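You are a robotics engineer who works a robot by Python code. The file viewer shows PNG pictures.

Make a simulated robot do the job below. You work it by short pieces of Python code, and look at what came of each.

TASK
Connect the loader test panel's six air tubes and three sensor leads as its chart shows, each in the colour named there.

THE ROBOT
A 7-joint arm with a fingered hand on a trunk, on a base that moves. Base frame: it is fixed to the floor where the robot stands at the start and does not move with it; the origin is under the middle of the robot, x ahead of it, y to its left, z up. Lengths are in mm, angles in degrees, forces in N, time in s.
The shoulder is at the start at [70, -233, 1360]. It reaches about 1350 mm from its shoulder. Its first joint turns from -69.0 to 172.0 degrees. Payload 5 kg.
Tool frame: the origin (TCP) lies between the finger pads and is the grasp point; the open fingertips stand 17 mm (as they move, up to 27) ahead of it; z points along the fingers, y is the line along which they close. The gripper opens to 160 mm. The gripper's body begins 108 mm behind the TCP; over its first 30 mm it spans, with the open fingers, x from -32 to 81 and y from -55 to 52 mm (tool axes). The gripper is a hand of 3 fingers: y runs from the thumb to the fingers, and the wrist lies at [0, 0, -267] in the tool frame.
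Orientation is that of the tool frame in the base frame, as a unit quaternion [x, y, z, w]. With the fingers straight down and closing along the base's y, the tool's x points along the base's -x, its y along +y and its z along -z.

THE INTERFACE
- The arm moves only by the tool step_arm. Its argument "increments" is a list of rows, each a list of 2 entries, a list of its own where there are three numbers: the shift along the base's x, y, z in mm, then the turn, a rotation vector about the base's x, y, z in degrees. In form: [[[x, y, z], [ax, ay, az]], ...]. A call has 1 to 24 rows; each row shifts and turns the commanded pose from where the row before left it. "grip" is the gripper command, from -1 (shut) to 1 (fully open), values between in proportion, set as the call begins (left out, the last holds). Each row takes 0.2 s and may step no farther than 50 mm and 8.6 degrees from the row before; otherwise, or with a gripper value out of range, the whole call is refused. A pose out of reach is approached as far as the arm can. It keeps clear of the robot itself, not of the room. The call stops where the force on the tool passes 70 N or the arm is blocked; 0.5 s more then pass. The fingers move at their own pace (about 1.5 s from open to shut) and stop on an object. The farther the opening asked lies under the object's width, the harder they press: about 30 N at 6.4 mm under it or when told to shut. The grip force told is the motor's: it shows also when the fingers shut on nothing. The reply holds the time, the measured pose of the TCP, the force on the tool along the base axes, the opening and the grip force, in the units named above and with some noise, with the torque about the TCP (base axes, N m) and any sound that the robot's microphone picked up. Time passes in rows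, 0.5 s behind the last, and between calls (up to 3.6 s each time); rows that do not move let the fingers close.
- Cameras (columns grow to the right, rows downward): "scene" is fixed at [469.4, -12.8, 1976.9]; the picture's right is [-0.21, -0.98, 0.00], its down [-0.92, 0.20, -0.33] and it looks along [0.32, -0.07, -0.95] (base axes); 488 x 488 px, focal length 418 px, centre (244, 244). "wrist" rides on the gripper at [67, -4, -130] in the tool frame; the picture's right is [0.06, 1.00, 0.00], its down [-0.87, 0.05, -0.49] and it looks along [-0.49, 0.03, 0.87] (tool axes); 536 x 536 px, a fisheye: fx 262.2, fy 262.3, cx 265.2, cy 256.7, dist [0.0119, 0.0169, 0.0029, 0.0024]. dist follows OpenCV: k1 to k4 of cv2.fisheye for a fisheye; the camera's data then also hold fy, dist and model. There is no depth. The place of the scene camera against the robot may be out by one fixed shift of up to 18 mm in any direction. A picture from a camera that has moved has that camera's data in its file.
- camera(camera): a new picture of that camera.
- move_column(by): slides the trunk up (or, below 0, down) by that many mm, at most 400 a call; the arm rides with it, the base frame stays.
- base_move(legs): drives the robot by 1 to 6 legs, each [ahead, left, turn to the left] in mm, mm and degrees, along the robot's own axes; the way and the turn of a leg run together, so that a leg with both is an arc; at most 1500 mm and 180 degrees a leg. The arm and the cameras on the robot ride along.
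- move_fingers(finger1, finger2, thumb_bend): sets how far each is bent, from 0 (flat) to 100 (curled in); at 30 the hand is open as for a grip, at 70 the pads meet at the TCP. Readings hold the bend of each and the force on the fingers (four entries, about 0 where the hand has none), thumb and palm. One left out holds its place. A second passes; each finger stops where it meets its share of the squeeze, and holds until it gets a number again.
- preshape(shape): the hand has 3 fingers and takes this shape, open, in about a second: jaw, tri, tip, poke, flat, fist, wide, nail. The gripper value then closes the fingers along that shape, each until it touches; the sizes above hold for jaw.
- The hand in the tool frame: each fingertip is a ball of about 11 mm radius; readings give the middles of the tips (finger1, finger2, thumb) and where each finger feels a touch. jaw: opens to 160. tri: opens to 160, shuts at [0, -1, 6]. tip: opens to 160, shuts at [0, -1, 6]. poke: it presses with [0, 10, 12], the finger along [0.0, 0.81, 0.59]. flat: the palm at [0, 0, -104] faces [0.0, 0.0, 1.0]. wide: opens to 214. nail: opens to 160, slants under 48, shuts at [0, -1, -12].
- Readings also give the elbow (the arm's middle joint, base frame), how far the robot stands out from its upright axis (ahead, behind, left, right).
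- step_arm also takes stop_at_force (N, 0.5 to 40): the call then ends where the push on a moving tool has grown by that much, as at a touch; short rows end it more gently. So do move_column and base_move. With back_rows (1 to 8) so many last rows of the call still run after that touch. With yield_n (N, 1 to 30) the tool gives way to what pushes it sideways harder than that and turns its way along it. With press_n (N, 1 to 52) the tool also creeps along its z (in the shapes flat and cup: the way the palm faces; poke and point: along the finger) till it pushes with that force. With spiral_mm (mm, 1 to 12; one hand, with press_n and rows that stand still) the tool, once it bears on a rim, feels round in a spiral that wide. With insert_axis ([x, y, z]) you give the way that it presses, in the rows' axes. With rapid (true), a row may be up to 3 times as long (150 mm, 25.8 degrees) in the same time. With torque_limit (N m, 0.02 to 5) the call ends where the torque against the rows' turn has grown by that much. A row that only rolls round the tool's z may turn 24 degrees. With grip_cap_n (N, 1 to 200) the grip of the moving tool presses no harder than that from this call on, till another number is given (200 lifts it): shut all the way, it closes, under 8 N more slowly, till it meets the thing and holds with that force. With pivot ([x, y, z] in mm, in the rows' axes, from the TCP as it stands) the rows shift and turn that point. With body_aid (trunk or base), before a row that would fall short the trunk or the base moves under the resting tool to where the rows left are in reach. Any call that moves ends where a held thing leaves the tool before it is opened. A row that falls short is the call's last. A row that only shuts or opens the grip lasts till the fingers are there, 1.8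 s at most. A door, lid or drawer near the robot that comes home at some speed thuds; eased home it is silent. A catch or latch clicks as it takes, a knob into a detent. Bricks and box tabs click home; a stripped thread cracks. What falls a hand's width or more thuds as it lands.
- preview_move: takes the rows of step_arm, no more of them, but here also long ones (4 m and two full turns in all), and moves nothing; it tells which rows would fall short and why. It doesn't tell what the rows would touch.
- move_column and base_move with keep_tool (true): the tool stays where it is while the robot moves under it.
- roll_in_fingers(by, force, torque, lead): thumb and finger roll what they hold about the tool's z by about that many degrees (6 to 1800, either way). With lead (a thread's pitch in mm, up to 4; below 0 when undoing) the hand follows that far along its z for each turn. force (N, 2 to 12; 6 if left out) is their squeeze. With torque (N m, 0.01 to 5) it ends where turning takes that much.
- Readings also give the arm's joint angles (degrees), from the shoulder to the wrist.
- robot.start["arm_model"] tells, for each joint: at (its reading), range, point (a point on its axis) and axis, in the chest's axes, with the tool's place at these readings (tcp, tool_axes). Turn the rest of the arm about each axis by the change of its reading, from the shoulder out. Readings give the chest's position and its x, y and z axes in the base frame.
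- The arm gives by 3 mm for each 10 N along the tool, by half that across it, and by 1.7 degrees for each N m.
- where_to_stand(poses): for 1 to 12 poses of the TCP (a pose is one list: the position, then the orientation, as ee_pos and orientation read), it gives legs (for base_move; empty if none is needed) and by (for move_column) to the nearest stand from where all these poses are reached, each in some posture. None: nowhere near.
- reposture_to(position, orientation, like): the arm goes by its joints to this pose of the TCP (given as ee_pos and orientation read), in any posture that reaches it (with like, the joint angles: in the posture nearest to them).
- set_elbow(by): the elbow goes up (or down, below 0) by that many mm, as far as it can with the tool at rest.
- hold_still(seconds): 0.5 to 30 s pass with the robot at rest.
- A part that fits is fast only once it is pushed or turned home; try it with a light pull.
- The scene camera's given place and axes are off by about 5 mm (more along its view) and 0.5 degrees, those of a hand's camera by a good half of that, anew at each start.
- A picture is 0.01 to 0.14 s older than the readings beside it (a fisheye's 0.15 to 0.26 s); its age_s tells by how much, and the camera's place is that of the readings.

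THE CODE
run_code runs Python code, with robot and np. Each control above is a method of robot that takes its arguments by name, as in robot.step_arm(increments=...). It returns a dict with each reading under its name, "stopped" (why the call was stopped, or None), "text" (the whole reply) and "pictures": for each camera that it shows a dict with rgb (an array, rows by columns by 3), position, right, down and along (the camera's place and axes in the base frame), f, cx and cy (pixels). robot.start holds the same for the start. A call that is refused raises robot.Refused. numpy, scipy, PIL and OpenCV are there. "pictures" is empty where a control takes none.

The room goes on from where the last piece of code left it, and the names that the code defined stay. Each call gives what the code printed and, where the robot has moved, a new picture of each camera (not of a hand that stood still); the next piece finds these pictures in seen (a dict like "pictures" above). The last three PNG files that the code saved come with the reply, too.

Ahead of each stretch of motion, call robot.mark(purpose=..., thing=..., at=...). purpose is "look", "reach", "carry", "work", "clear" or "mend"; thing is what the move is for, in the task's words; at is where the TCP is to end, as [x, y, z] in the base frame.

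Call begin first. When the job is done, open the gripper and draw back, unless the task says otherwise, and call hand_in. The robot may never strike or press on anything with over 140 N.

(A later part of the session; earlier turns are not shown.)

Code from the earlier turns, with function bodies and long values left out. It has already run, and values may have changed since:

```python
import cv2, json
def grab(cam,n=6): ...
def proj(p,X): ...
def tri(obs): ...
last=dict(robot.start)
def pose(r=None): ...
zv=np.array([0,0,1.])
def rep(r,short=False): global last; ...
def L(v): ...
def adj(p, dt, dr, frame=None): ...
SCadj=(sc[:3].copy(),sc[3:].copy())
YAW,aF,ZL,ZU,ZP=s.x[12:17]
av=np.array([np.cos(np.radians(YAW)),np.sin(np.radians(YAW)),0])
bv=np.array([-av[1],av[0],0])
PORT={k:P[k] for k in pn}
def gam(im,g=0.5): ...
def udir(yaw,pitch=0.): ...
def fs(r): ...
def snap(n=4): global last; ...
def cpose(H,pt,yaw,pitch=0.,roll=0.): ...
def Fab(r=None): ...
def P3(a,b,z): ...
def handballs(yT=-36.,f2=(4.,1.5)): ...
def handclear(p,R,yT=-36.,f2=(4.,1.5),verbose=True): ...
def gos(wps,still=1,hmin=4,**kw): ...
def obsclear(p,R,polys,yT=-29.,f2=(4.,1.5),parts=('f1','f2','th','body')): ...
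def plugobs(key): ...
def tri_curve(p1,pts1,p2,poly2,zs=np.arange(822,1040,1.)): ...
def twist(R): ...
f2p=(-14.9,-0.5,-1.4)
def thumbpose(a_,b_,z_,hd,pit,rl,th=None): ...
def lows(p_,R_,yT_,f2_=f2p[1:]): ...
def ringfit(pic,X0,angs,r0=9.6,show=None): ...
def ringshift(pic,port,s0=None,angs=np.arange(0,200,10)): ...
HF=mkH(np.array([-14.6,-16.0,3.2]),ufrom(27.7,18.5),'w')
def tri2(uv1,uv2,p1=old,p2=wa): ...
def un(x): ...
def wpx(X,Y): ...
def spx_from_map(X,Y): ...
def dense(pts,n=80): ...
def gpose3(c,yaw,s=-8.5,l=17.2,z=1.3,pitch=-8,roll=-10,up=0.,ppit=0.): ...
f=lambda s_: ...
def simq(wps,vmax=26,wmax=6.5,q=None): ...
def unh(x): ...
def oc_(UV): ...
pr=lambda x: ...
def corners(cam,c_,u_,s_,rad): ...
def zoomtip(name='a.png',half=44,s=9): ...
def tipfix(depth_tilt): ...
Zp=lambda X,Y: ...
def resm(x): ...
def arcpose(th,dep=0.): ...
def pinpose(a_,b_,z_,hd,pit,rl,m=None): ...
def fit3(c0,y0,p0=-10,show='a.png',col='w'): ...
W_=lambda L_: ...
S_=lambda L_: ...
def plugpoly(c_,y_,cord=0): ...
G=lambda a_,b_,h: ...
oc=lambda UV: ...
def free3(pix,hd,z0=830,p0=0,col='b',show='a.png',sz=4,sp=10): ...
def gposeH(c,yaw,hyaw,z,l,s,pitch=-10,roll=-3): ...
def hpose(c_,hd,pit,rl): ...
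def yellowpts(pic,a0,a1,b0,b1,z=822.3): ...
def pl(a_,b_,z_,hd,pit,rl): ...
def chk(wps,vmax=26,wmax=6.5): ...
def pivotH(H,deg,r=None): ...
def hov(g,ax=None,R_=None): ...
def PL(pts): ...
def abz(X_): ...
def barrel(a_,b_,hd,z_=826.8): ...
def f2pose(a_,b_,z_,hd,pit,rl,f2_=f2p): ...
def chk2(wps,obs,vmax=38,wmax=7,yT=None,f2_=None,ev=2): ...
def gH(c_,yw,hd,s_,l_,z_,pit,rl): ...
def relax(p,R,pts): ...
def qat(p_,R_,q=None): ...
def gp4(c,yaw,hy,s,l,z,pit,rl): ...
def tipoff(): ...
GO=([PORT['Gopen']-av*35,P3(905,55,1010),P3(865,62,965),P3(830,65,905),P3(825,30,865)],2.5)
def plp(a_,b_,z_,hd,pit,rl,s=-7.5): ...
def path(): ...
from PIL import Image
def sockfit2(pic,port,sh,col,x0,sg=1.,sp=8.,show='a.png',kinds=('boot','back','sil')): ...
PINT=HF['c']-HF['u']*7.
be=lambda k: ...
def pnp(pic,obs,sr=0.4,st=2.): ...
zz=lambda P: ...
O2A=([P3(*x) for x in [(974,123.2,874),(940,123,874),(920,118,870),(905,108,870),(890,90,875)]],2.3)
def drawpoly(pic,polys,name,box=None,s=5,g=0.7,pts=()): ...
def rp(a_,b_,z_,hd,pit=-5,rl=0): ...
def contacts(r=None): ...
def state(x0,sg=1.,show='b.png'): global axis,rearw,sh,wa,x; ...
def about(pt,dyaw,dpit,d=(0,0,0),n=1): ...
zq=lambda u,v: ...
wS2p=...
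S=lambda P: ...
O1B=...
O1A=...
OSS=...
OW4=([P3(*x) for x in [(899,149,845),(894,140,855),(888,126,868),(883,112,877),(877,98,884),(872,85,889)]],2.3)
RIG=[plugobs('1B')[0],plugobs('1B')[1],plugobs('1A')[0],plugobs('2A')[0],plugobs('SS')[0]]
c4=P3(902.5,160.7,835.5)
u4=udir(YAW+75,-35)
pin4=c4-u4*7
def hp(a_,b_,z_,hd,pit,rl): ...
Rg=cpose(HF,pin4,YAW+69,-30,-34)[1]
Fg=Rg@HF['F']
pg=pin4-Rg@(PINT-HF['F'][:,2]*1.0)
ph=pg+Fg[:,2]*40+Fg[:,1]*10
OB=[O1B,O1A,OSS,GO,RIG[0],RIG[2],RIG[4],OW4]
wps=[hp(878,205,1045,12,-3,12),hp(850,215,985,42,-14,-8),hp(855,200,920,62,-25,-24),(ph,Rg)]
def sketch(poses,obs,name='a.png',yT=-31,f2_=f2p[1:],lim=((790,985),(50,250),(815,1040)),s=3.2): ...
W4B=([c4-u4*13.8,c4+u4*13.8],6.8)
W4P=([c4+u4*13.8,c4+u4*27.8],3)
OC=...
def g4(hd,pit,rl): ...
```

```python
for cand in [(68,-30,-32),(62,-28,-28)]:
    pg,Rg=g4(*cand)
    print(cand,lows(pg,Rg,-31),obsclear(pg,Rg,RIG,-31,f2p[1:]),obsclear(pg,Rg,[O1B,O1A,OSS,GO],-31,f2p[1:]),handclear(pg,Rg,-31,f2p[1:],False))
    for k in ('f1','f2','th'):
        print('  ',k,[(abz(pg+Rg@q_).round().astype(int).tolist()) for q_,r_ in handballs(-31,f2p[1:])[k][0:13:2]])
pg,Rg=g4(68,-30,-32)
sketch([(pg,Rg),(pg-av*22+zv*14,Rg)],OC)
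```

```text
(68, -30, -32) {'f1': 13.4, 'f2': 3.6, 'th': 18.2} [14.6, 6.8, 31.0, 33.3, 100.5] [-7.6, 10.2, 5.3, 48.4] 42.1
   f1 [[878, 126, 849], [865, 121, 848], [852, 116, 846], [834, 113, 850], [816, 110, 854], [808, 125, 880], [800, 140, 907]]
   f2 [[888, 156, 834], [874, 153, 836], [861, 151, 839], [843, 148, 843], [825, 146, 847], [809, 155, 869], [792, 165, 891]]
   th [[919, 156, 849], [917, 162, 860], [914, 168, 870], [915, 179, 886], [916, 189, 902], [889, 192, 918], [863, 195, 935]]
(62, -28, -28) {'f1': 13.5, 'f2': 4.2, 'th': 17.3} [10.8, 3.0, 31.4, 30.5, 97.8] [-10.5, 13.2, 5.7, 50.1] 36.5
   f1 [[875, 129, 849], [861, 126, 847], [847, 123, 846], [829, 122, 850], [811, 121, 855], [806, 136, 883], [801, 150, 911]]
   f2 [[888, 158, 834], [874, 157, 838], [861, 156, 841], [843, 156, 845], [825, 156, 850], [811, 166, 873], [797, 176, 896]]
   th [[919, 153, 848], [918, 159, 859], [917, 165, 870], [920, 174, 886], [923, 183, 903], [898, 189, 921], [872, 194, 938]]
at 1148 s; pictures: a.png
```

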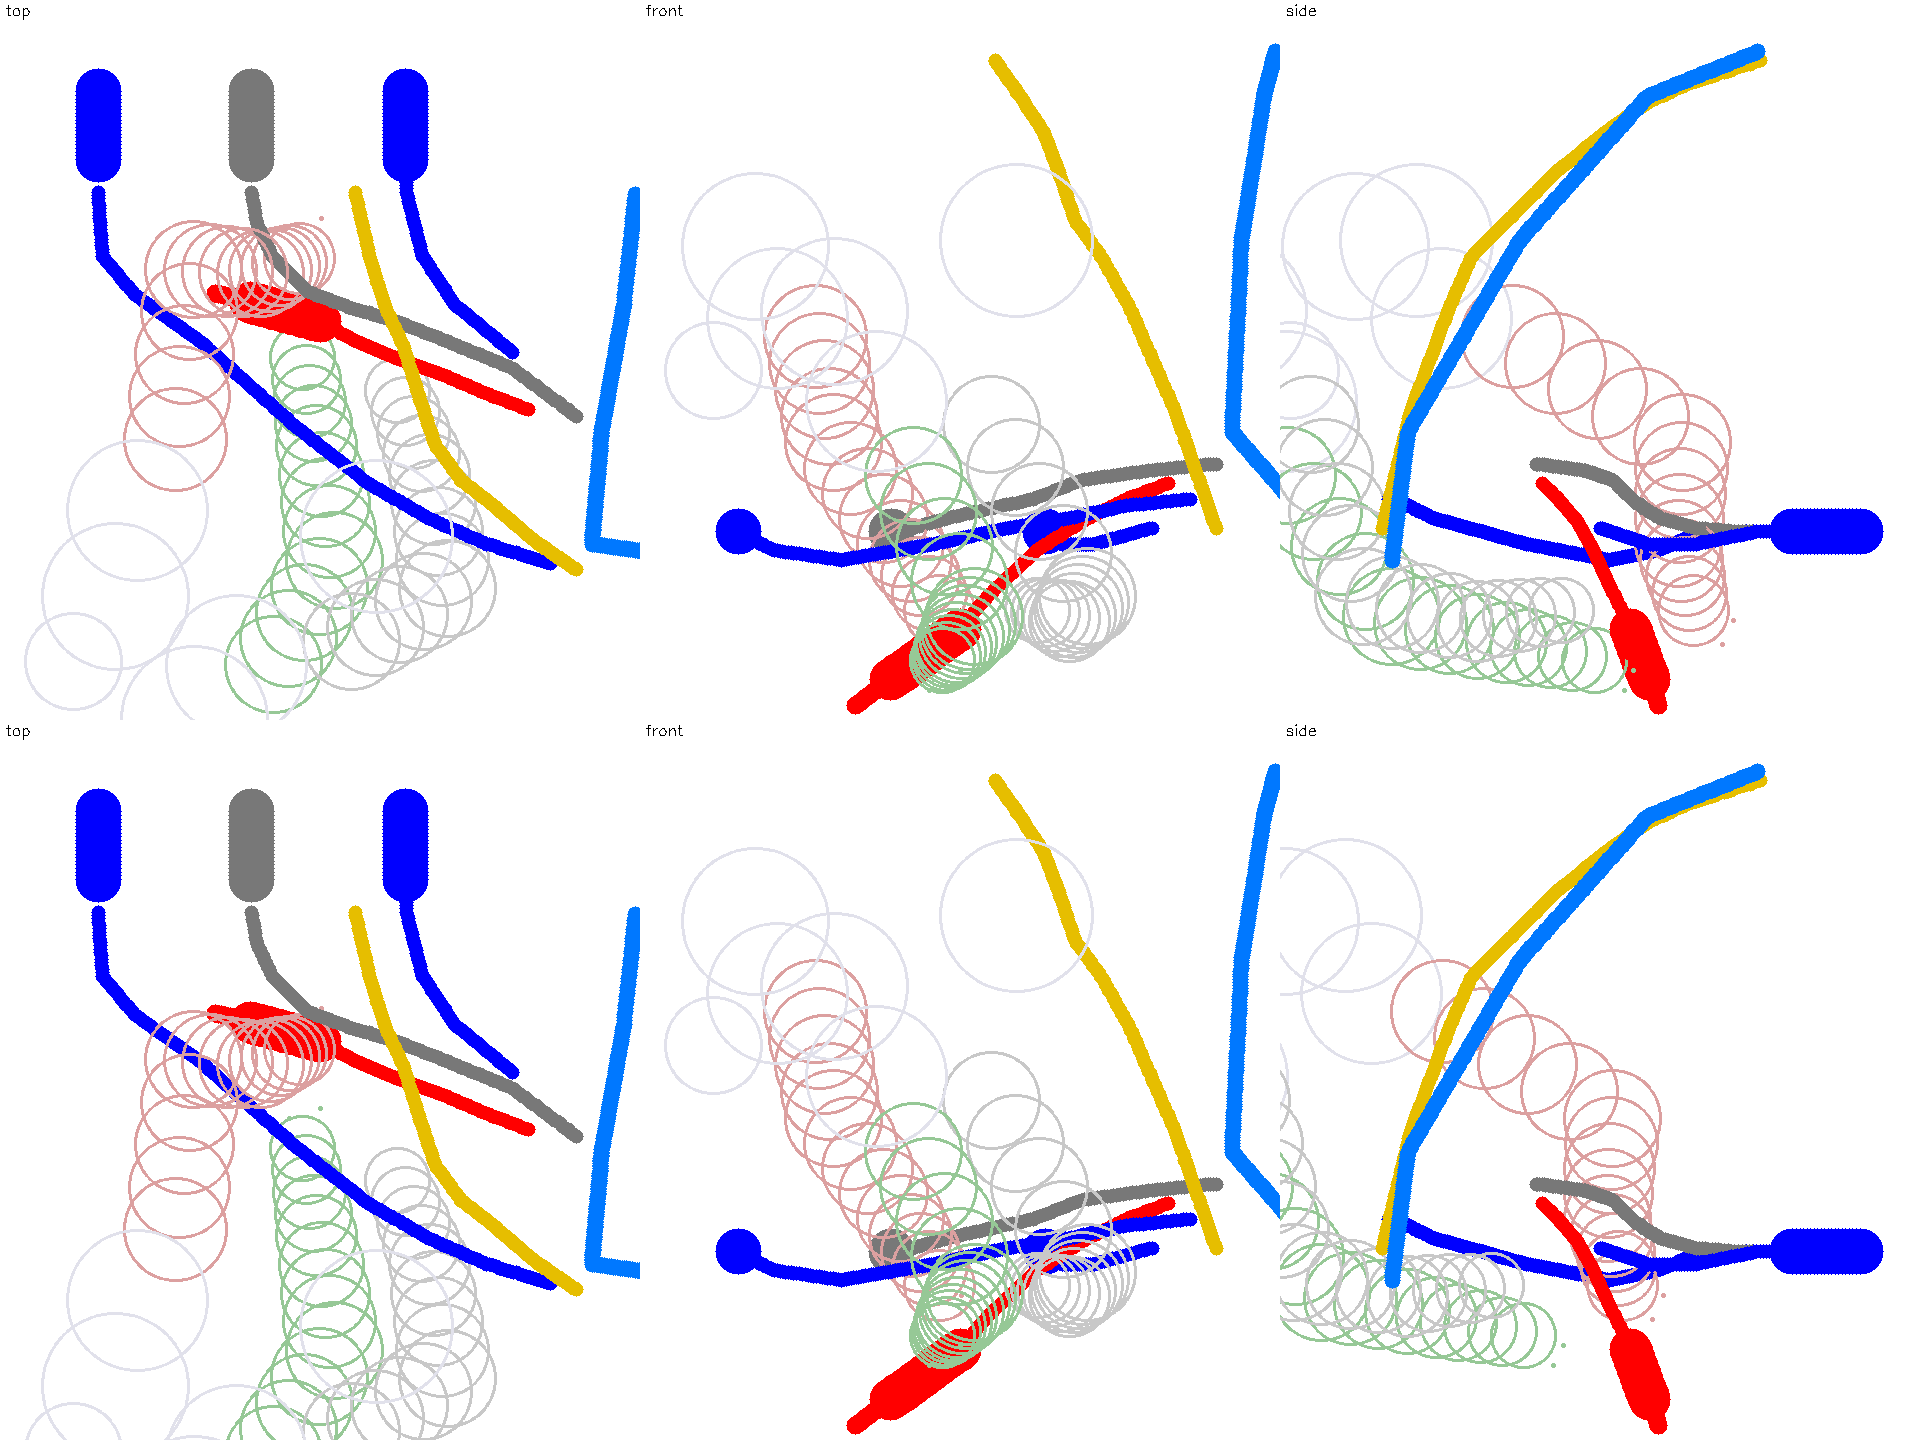

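```python
pg,Rg=g4(71,-30,-32); Fg=Rg@HF['F']; pg=pg+Fg[:,1]*1.5
pA=pg-av*24+zv*58+bv*2
wps=[hp(878,205,1045,12,-3,12),hp(858,208,990,42,-14,-8),hp(864,180,935,64,-26,-25),(pA,Rg)]
chk2(wps+[(pg-av*22+zv*16,Rg),(pg-av*11+zv*11,Rg),(pg,Rg)],OB,vmax=32,ev=1,yT=-34,f2_=f2p[1:])
```

```text
0 [ 903.  154. 1060.] q [ 46.  11.  21.  62. -51. -90. -61.] hc 36.7 [151.4, 179.4, 26.6, 65.5, 170.0, 186.6, 23.7, 161.3]
1 [ 892.  170. 1057.] q [ 46.  10.  19.  62. -51. -91. -61.] hc 45.0 [149.3, 172.6, 23.1, 78.4, 165.5, 180.4, 26.0, 160.4]
2 [ 873.  200. 1049.] q [ 46.  10.  15.  62. -52. -93. -62.] hc 59.9 [150.8, 163.5, 41.1, 103.7, 161.8, 168.2, 50.4, 162.6]
3 [ 862.  209. 1041.] q [ 46.  10.  11.  61. -53. -94. -63.] hc 66.0 [149.5, 157.5, 50.4, 114.0, 159.2, 162.1, 61.3, 161.2]
4 [ 857.  208. 1032.] q [ 46.  10.   9.  61. -55. -95. -66.] hc 66.6 [143.8, 151.0, 50.0, 115.3, 153.8, 156.3, 62.3, 155.6]
5 [ 852.  207. 1023.] q [ 46.  11.   7.  60. -57. -95. -68.] hc 67.1 [137.8, 144.2, 50.4, 116.8, 148.0, 150.1, 62.3, 149.9]
6 [ 848.  206. 1014.] q [ 46.  12.   4.  58. -59. -95. -70.] hc 67.5 [131.4, 137.0, 51.5, 118.9, 141.9, 143.3, 62.2, 144.0]
7 [ 845.  205. 1005.] q [ 46.  13.   1.  57. -61. -94. -73.] hc 67.6 [124.7, 129.5, 52.2, 119.5, 135.2, 135.9, 62.4, 138.0]
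8 [844. 204. 995.] q [ 47.  14.  -3.  56. -62. -93. -75.] hc 67.4 [117.6, 121.8, 53.7, 120.4, 128.1, 128.0, 62.9, 132.0]
9 [844. 202. 986.] q [ 47.  15.  -8.  55. -63. -92. -77.] hc 61.2 [110.2, 112.9, 56.0, 121.9, 120.6, 119.5, 64.5, 126.2]
10 [844. 199. 976.] q [ 47.  17. -14.  55. -63. -89. -79.] hc 56.3 [102.9, 104.7, 57.4, 120.6, 113.2, 111.9, 66.5, 120.1]
11 [846. 193. 967.] q [ 48.  19. -20.  56. -63. -86. -82.] hc 55.3 [94.7, 94.8, 57.2, 111.3, 105.1, 104.5, 67.4, 112.7]
12 [848. 185. 957.] q [ 48.  22. -27.  57. -62. -83. -84.] hc 57.5 [85.1, 82.7, 53.4, 100.3, 95.8, 97.0, 67.9, 103.6]
13 [851. 176. 946.] q [ 48.  24. -34.  58. -60. -80. -87.] hc 62.4 [73.7, 68.9, 44.7, 87.9, 85.2, 89.0, 68.8, 91.2]
14 [854. 167. 933.] q [ 49.  27. -41.  59. -57. -77. -91.] hc 69.5 [59.4, 52.1, 37.9, 72.2, 73.3, 80.6, 71.4, 74.7]
15 [862. 152. 916.] q [ 50.  30. -51.  61. -51. -72. -95.] hc 69.3 [38.5, 28.5, 25.2, 48.7, 56.2, 72.3, 72.0, 49.8]
16 [868. 144. 892.] q [ 51.  33. -60.  61. -44. -68. -98.] hc 64.5 [15.0, 2.8, 18.5, 33.7, 41.1, 64.7, 83.7, 26.9]
17 [869. 142. 860.] q [  51.   32.  -63.   58.  -40.  -65. -100.] hc 63.4 [1.7, -3.1, 25.1, 43.9, 36.0, 55.3, 106.6, 11.1]
18 [884. 142. 848.] q [  52.   30.  -65.   54.  -37.  -62. -102.] hc 48.1 [-4.9, 7.3, 9.4, 44.5, 21.5, 39.5, 104.2, 6.9]
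19 [892. 142. 840.] q [  53.   30.  -66.   51.  -36.  -61. -103.] hc 40.9 [-6.7, 8.7, 2.6, 45.0, 15.0, 31.1, 101.1, 5.8]
at 1148 s; pictures: none, as the robot has not moved
```

```python
key='Sout'; port=PORT[key]; col='w'
robot.mark(purpose='reach',thing='free plug of the white tube from 2B',at=L(pg))
r=rep(robot.move_fingers(thumb_bend=59.3,finger2=75.4)); fs(r)
r=gos(wps,still=3,vmax=34); fs(r); Fab(r)
wa=snap(8); w4a=wa
Image.fromarray(gam(wa['rgb'],0.8)).resize((1340,1340),Image.LANCZOS).save('c.png')
drawpoly(wa,[O1B[0],O1A[0],OSS[0],OW4[0],W4B[0]],'b.png',box=(90,70,350,330))
```

```text
ee_pos [914.5, 18.1, 1061.4] | contact_force [-0.4, 0.2, -0.6] | moment [0.0, -0.03, 0.03] | opening 39.7 | grip_force 0.0 | joint angles [45.6, 10.3, 21.8, 63.5, -51.3, -91.0, -61.0] | elbow [353.7, -65.6, 1184.4]  
     ['mean force: [-0.06, -0.13, 0.05]']
   tips [[14.4, 17.1, -8.6], [-15.2, -0.2, -1.1], [-0.7, -33.8, 5.1]] [71.0, 75.0, 59.0] ff [0.0, 0.0, 0.0, 0.0, 0.0, 0.0] dist 37.1
sim end q [ 51.  33. -59.  62. -45. -68. -98.] min margin 20 min clear 50 rows 17
   hand clear start 38 min 46 end 65
ee_pos [878.9, 15.1, 897.2] | contact_force [1.3, -0.4, 0.3] | moment [0.01, -0.03, -0.03] | opening 39.7 | grip_force 0.2 | joint angles [50.9, 32.6, -58.6, 62.3, -46.2, -69.2, -97.3] | elbow [389.0, -224.6, 1249.5]  
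     ['mean force: [-0.1, -0.15, -0.01]', "joints allow a turn about the tool's z of: [360.0, -140.0]"]
   tips [[14.4, 17.1, -8.6], [-15.2, -0.2, -1.1], [-0.7, -33.8, 5.1]] [71.0, 75.0, 59.0] ff [0.1, 0.0, 0.2, 0.0, 0.0, 0.0] dist 37.1
   F mean a,b,z [-0.1 -0.2 -0. ] now [ 1.3 -0.2  0.3]
at 1153 s; pictures: scene, wrist, c.png, b.png
```

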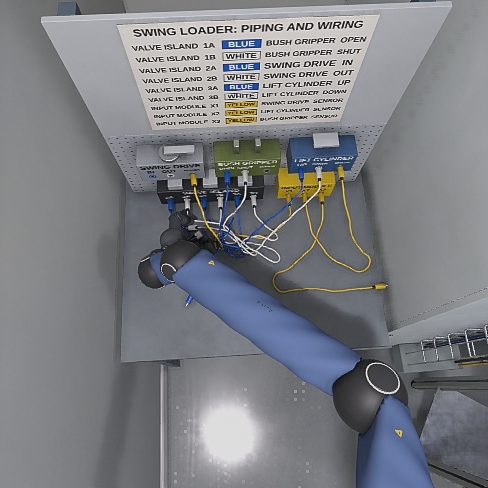

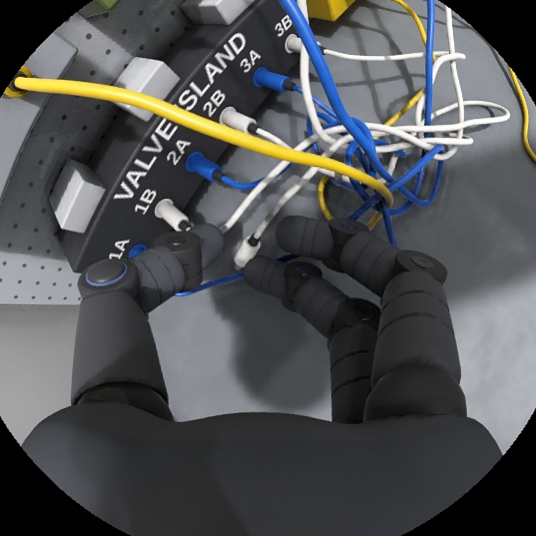

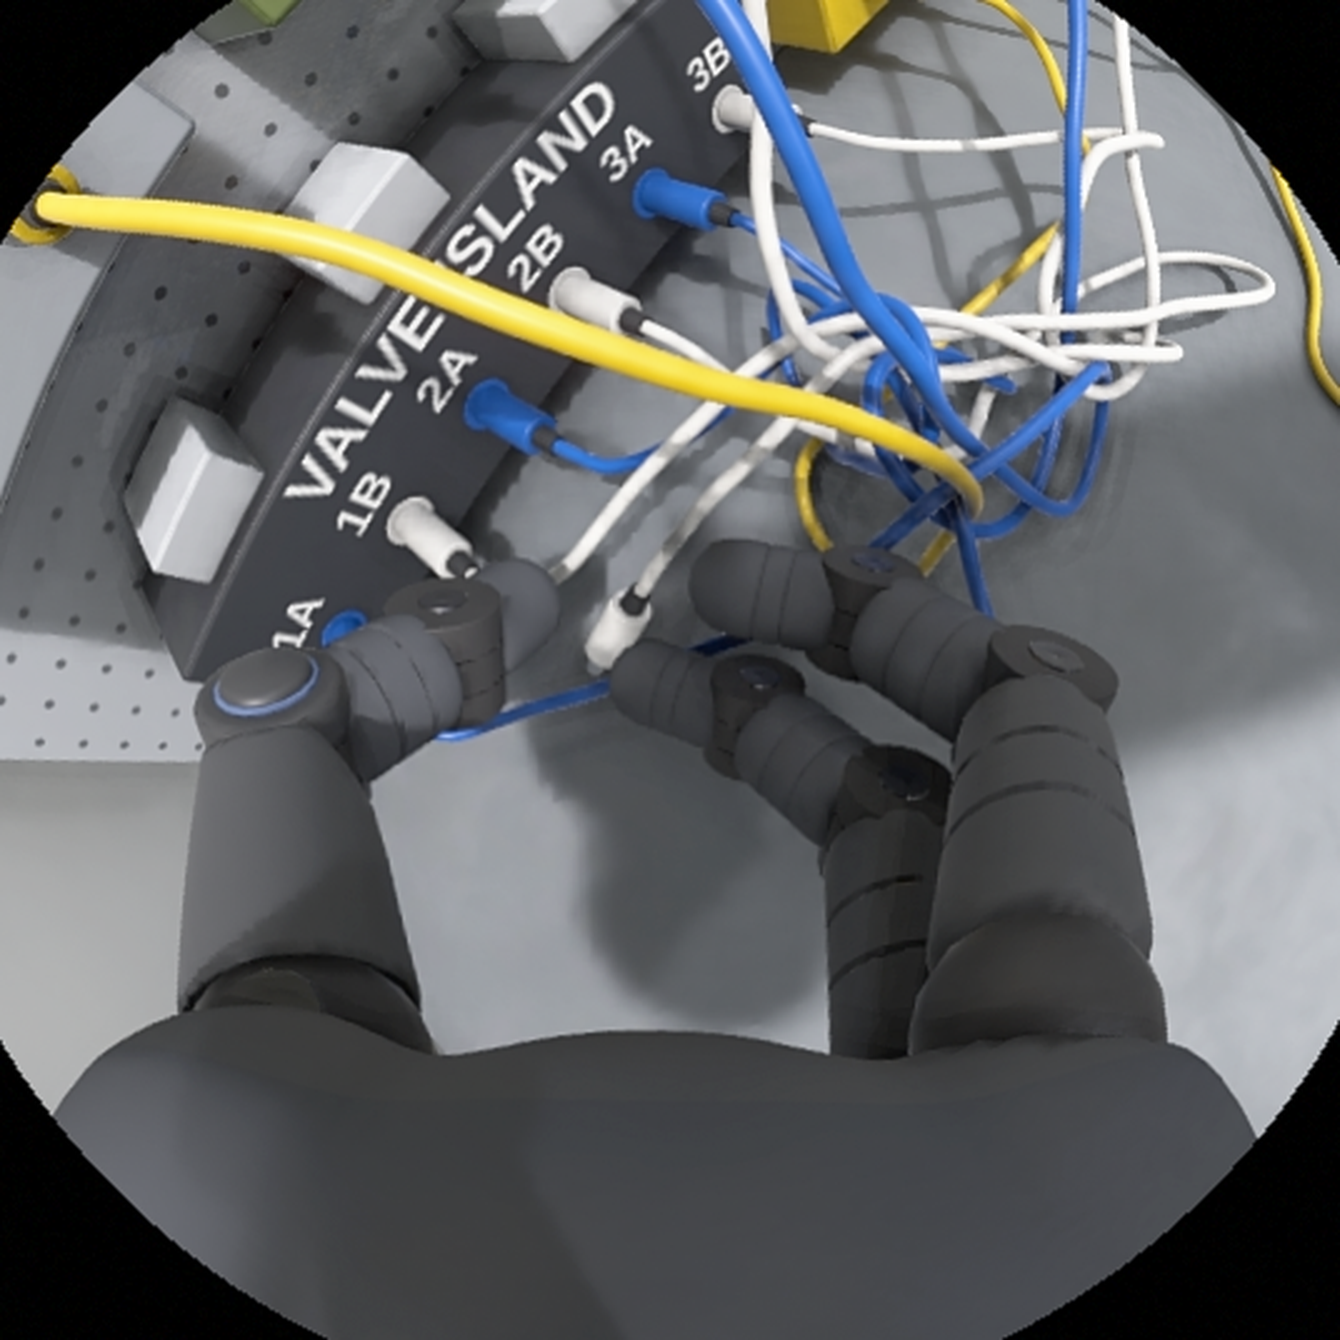

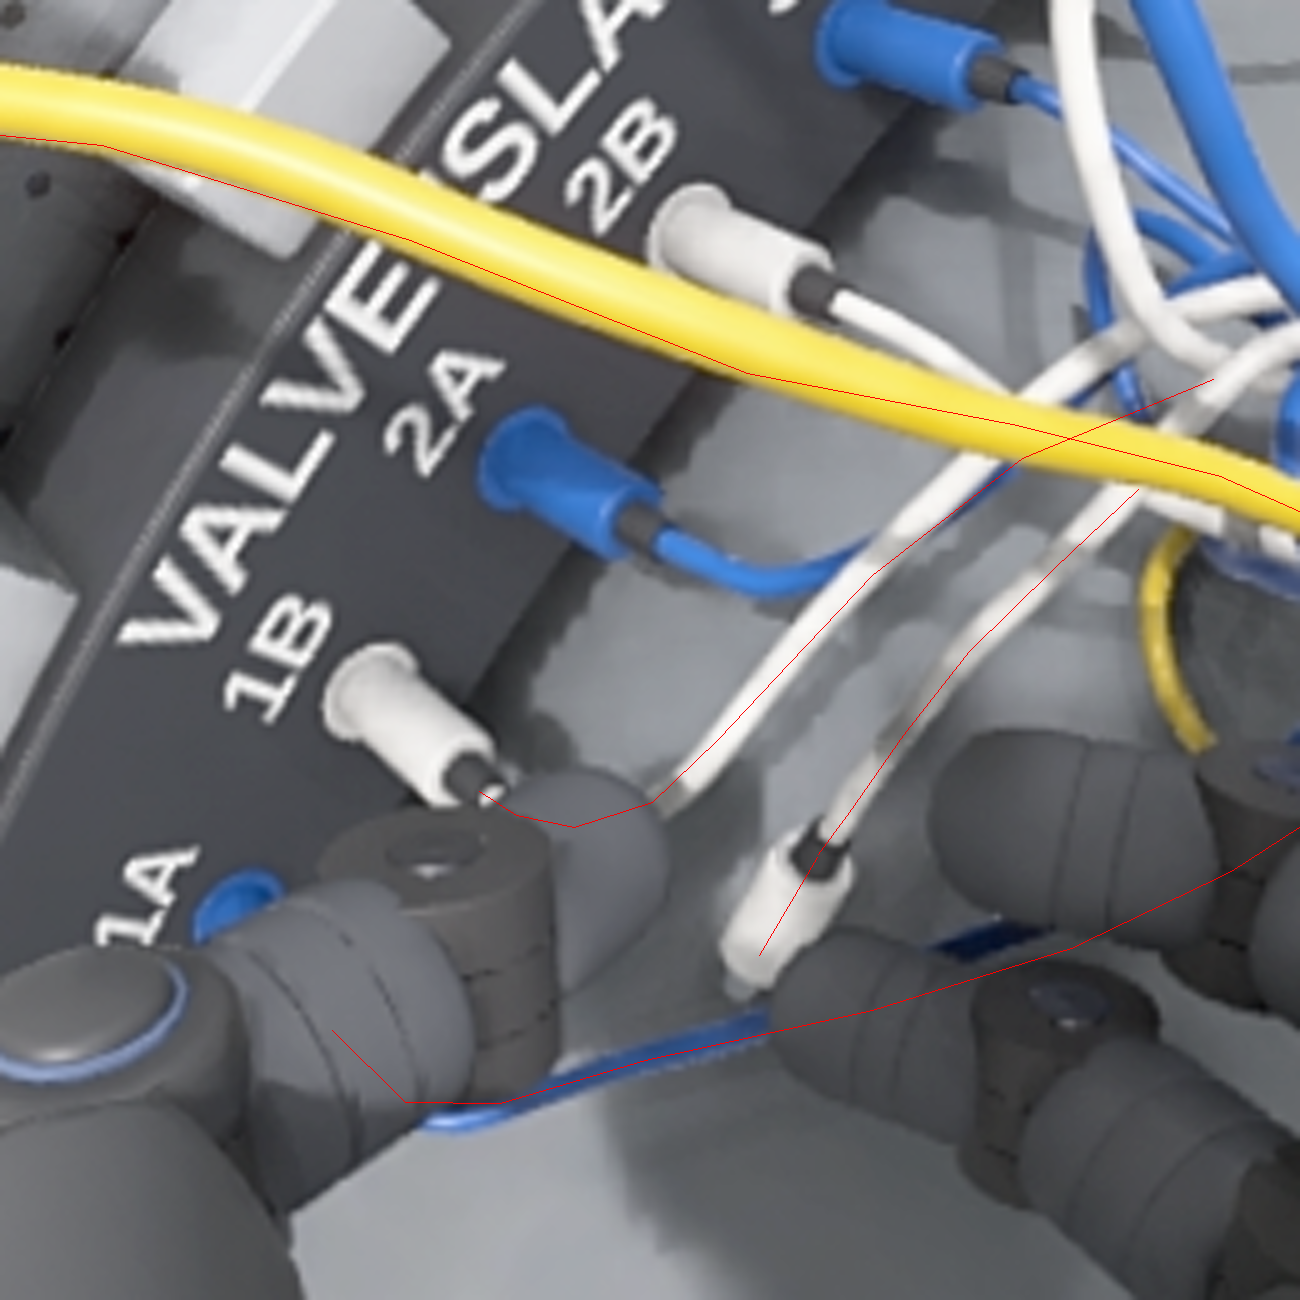

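```python
w4p=pnp(w4a,[(be('1B'),zq(470,571)),(be('2A'),zq(553,445)),(be('2B'),zq(642,325)),(be('3A'),zq(730,217)),(be('3B'),zq(808,128))],sr=0.3,st=1.5)
wa=w4a; cA,ywA,ptA=free3(zq(617,632),75,836,-35,'w','a.png',sz=4,sp=8)
wa=w4p; cB,ywB,ptB=free3(zq(617,632),75,836,-35,'w','b.png',sz=4,sp=8)
X,e_=tri([(w4p,*proj(w4p,cB)),(wS2p,*proj(wS2p,P3(902.8,160.7,834.6)))]); print('stereo centre',abz(X).round(1),e_)
print('pin tip z',(cB+udir(ywB,ptB)*27.8)[2])
print('1A'); T1A=tri_curve(w4p,zz([(445,737),(480,727),(540,708),(600,690),(720,645),(880,540),(930,500)]),wS2p,zz([(745,432),(760,410),(755,380),(738,335),(718,265),(695,205),(672,168),(645,135),(600,90),(560,55)]))
```

```text
pnp [-1.24  0.14  2.77  0.06 -0.02 -0.11] res [[-0.7, 0.1], [0.1, 0.2], [0.5, -0.3], [0.0, 0.1], [-0.0, -0.1]]
   fit a,b,z 902.7 161.1 835.3 heading 72.1 pitch -38.0 {'boot': 17, 'front': 14, 'back': 6, 'sil': 22} rms 0.23 sd [0.9 0.3 1.8 0.7 0.7] f2 [-46.   37.4  31.2] th [-44.9   7.6  53.3] yaw off -1.0
   fit a,b,z 901.9 161.2 837.4 heading 72.1 pitch -37.7 {'boot': 17, 'front': 15, 'back': 6, 'sil': 22} rms 0.28 sd [1.  0.3 1.9 0.6 0.7] f2 [-44.5  36.6  29.8] th [-43.3   6.8  51.8] yaw off -0.9
stereo centre [902.6 161.  835.8] [0.5318547018292907, 0.531854701829335]
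pin tip z 820.3852043302942
1A
(np.float64(177.7), np.float64(294.5)) [925. 228. 854.] res 0.7
(np.float64(191.7), np.float64(290.5)) [909. 210. 864.] res 0.0
(np.float64(215.7), np.float64(282.9)) [897. 192. 861.] res 0.1
(np.float64(239.7), np.float64(275.7)) [881. 173. 868.] res 0.0
(np.float64(287.7), np.float64(257.7)) [854. 140. 886.] res 0.1
(np.float64(351.7), np.float64(215.7)) [834. 102. 906.] res 0.0
(np.float64(371.7), np.float64(199.7)) [830.  89. 905.] res 0.1
at 1153 s; pictures: a.png, b.png
```

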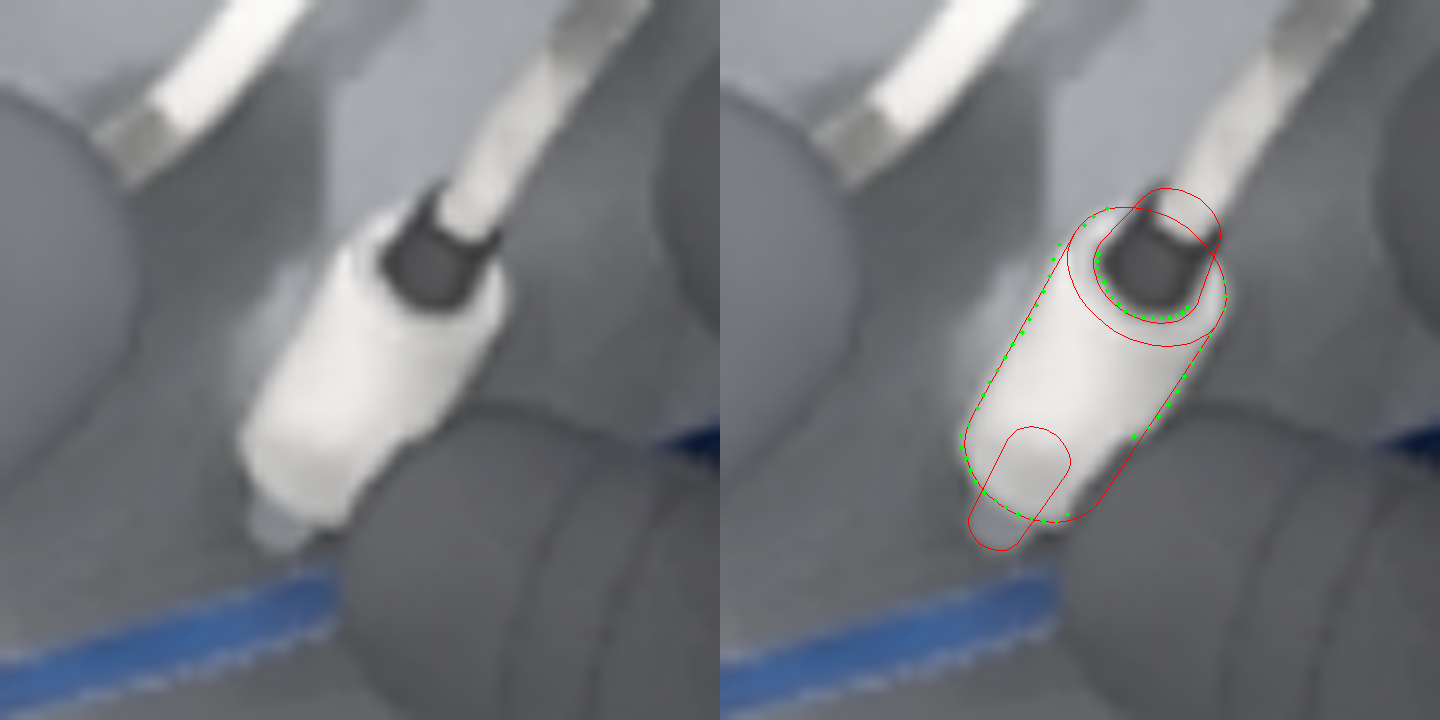

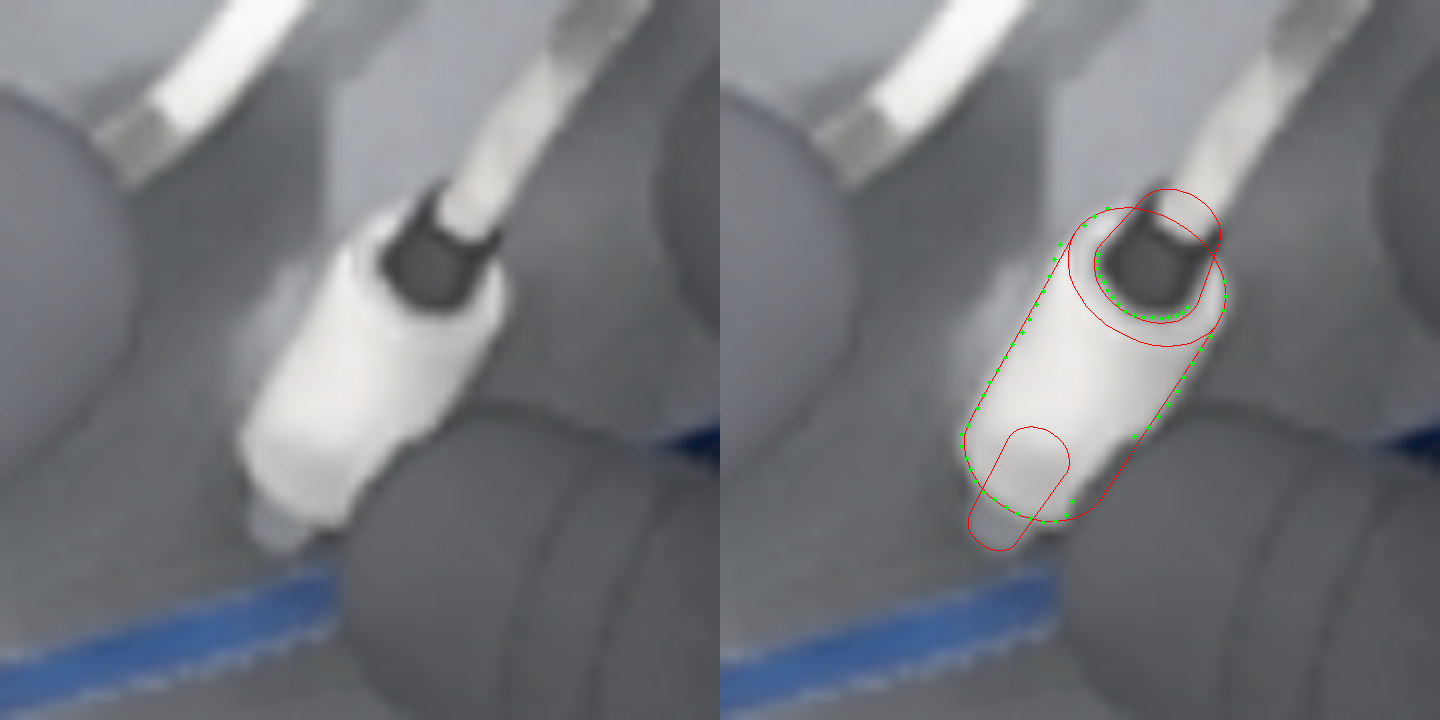

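```python
wa=snap(6)
Image.fromarray(wa['rgb']).resize((1072,1072),Image.LANCZOS).save('a.png')
sc=adj(grab('scene',6),*SCadj)
Image.fromarray(sc['rgb']).resize((976,976),Image.LANCZOS).save('b.png')
print(abz(pg),abz(pose()[0]),pin4,abz(pin4))
```

```text
[891.6 142.2 839.6] [866.7 143.8 895.3] [914.03  21.32 839.52] [901.  155.2 839.5]
at 1153 s; pictures: a.png, b.png
```

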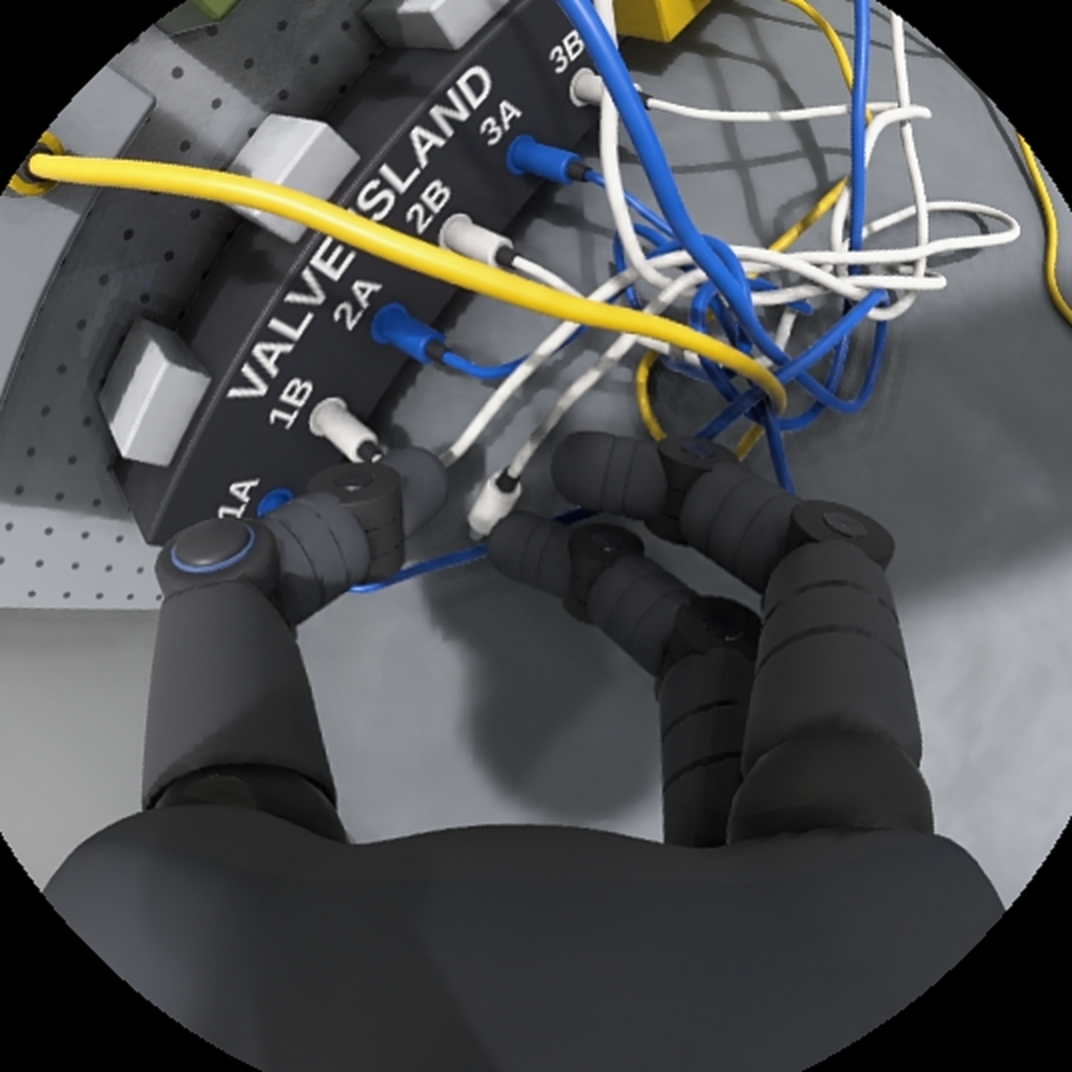

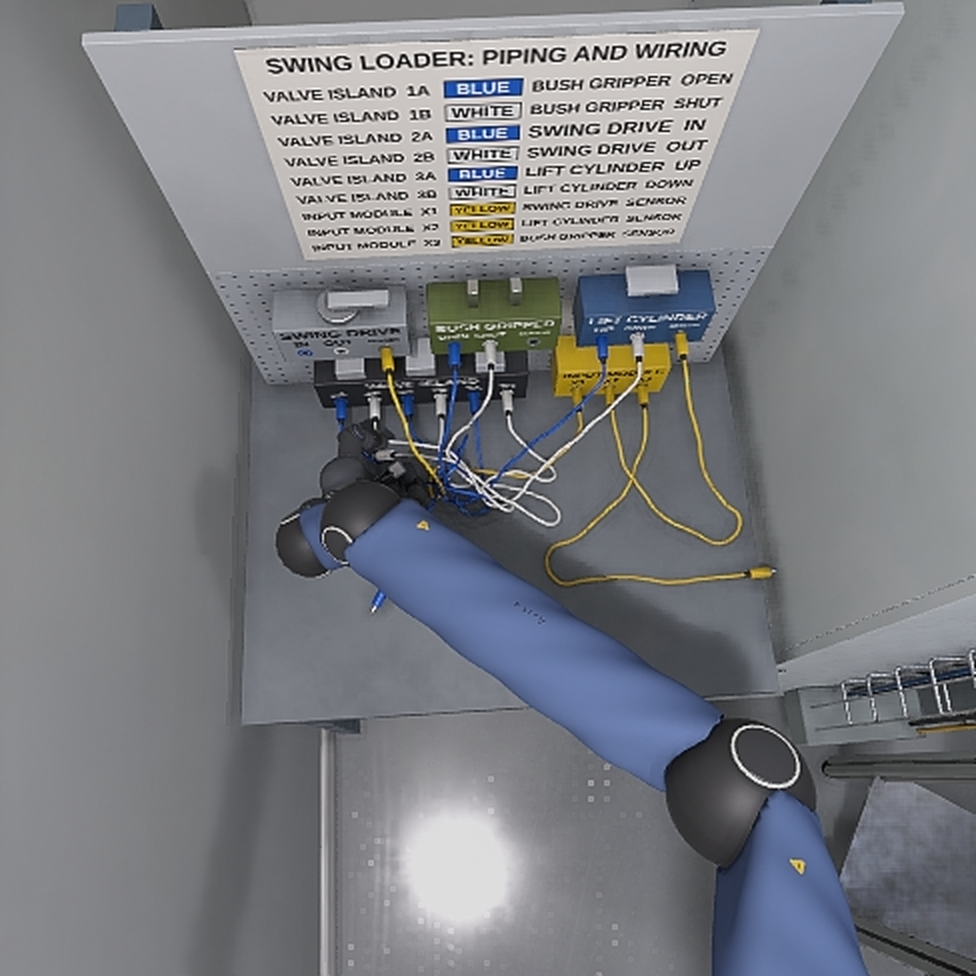

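```python
uv=proj(wa,P3(902.5,161.1,837)); print(uv)
c4,y4_,p4_=free3(uv,72,837,-38,'w','a.png',sz=2,sp=8)
print(len(OB))
def off(a_,b_,z_): return pg+av*a_+bv*b_+zv*z_
for nm,o in (('A',(-24,2,58)),('B1',(-22,-11,24)),('B2',(-14,-3,15)),('B3',(-5,0,8)),('F',(0,0,1.5))):
    p_=off(*o); print(nm,handclear(p_,Rg,-33.8,(-0.2,-1.1),False),obsclear(p_,Rg,OB,-33.8,(-0.2,-1.1)), 'tips',[abz(p_+Rg@np.array(t)).round(1) for t in last['fingertips']])
print([ (abz(np.array(x_)).round()) for x_ in O1B[0]])
print([ (abz(np.array(x_)).round()) for x_ in O1A[0]])
print([ (abz(np.array(x_)).round()) for x_ in OW4[0]])
sketch([(off(-22,-11,24),Rg),(off(0,0,1.5),Rg)],OC,'b.png',yT=-33.8,f2_=(-0.2,-1.1))
```

```text
[245.82 251.36]
   fit a,b,z 902.4 161.0 836.0 heading 72.0 pitch -38.2 {'boot': 17, 'front': 14, 'back': 6, 'sil': 22} rms 0.23 sd [0.8 0.2 1.5 0.6 0.6] f2 [-45.5  37.1  30.5] th [-44.4   7.3  52.6] yaw off -0.8
8
A 65.0 [19.6, 7.5, 17.7, 33.9, 43.6, 66.2, 80.9, 30.3] tips [array([853.8, 125.9, 904.6]), array([862.8, 156.8, 890.5]), array([895.6, 161.3, 907.3])]
B1 63.0 [-3.3, -3.8, 13.5, 33.0, 38.9, 62.8, 99.0, 6.6] tips [array([855.8, 112.9, 870.6]), array([864.8, 143.8, 856.5]), array([897.6, 148.3, 873.3])]
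B2 55.0 [-4.5, 2.7, 15.6, 41.4, 28.6, 48.9, 105.3, 7.4] tips [array([863.8, 120.9, 861.6]), array([872.8, 151.8, 847.5]), array([905.6, 156.3, 864.3])]
B3 46.0 [-6.3, 6.8, 7.7, 43.8, 19.5, 38.0, 102.2, 5.9] tips [array([872.8, 123.9, 854.6]), array([881.8, 154.8, 840.5]), array([914.6, 159.3, 857.3])]
F 41.0 [-7.3, 7.9, 2.8, 45.4, 15.0, 31.8, 100.4, 5.0] tips [array([877.8, 123.9, 848.1]), array([886.8, 154.8, 834. ]), array([919.6, 159.3, 850.8])]
[array([940., 171., 874.]), array([931., 170., 874.]), array([920., 165., 875.]), array([909., 154., 878.]), array([904., 141., 881.]), array([900., 127., 884.]), array([894., 112., 890.]), array([885.,  90., 893.]), array([870.,  70., 895.])]
[array([940., 219., 874.]), array([920., 218., 873.]), array([908., 208., 868.]), array([893., 187., 865.]), array([867., 158., 870.]), array([849., 135., 875.]), array([838., 116., 878.]), array([830.,  98., 882.]), array([824.,  78., 884.])]
[array([899., 149., 845.]), array([894., 140., 855.]), array([888., 126., 868.]), array([883., 112., 877.]), array([877.,  98., 884.]), array([872.,  85., 889.])]
at 1153 s; pictures: a.png, b.png
```

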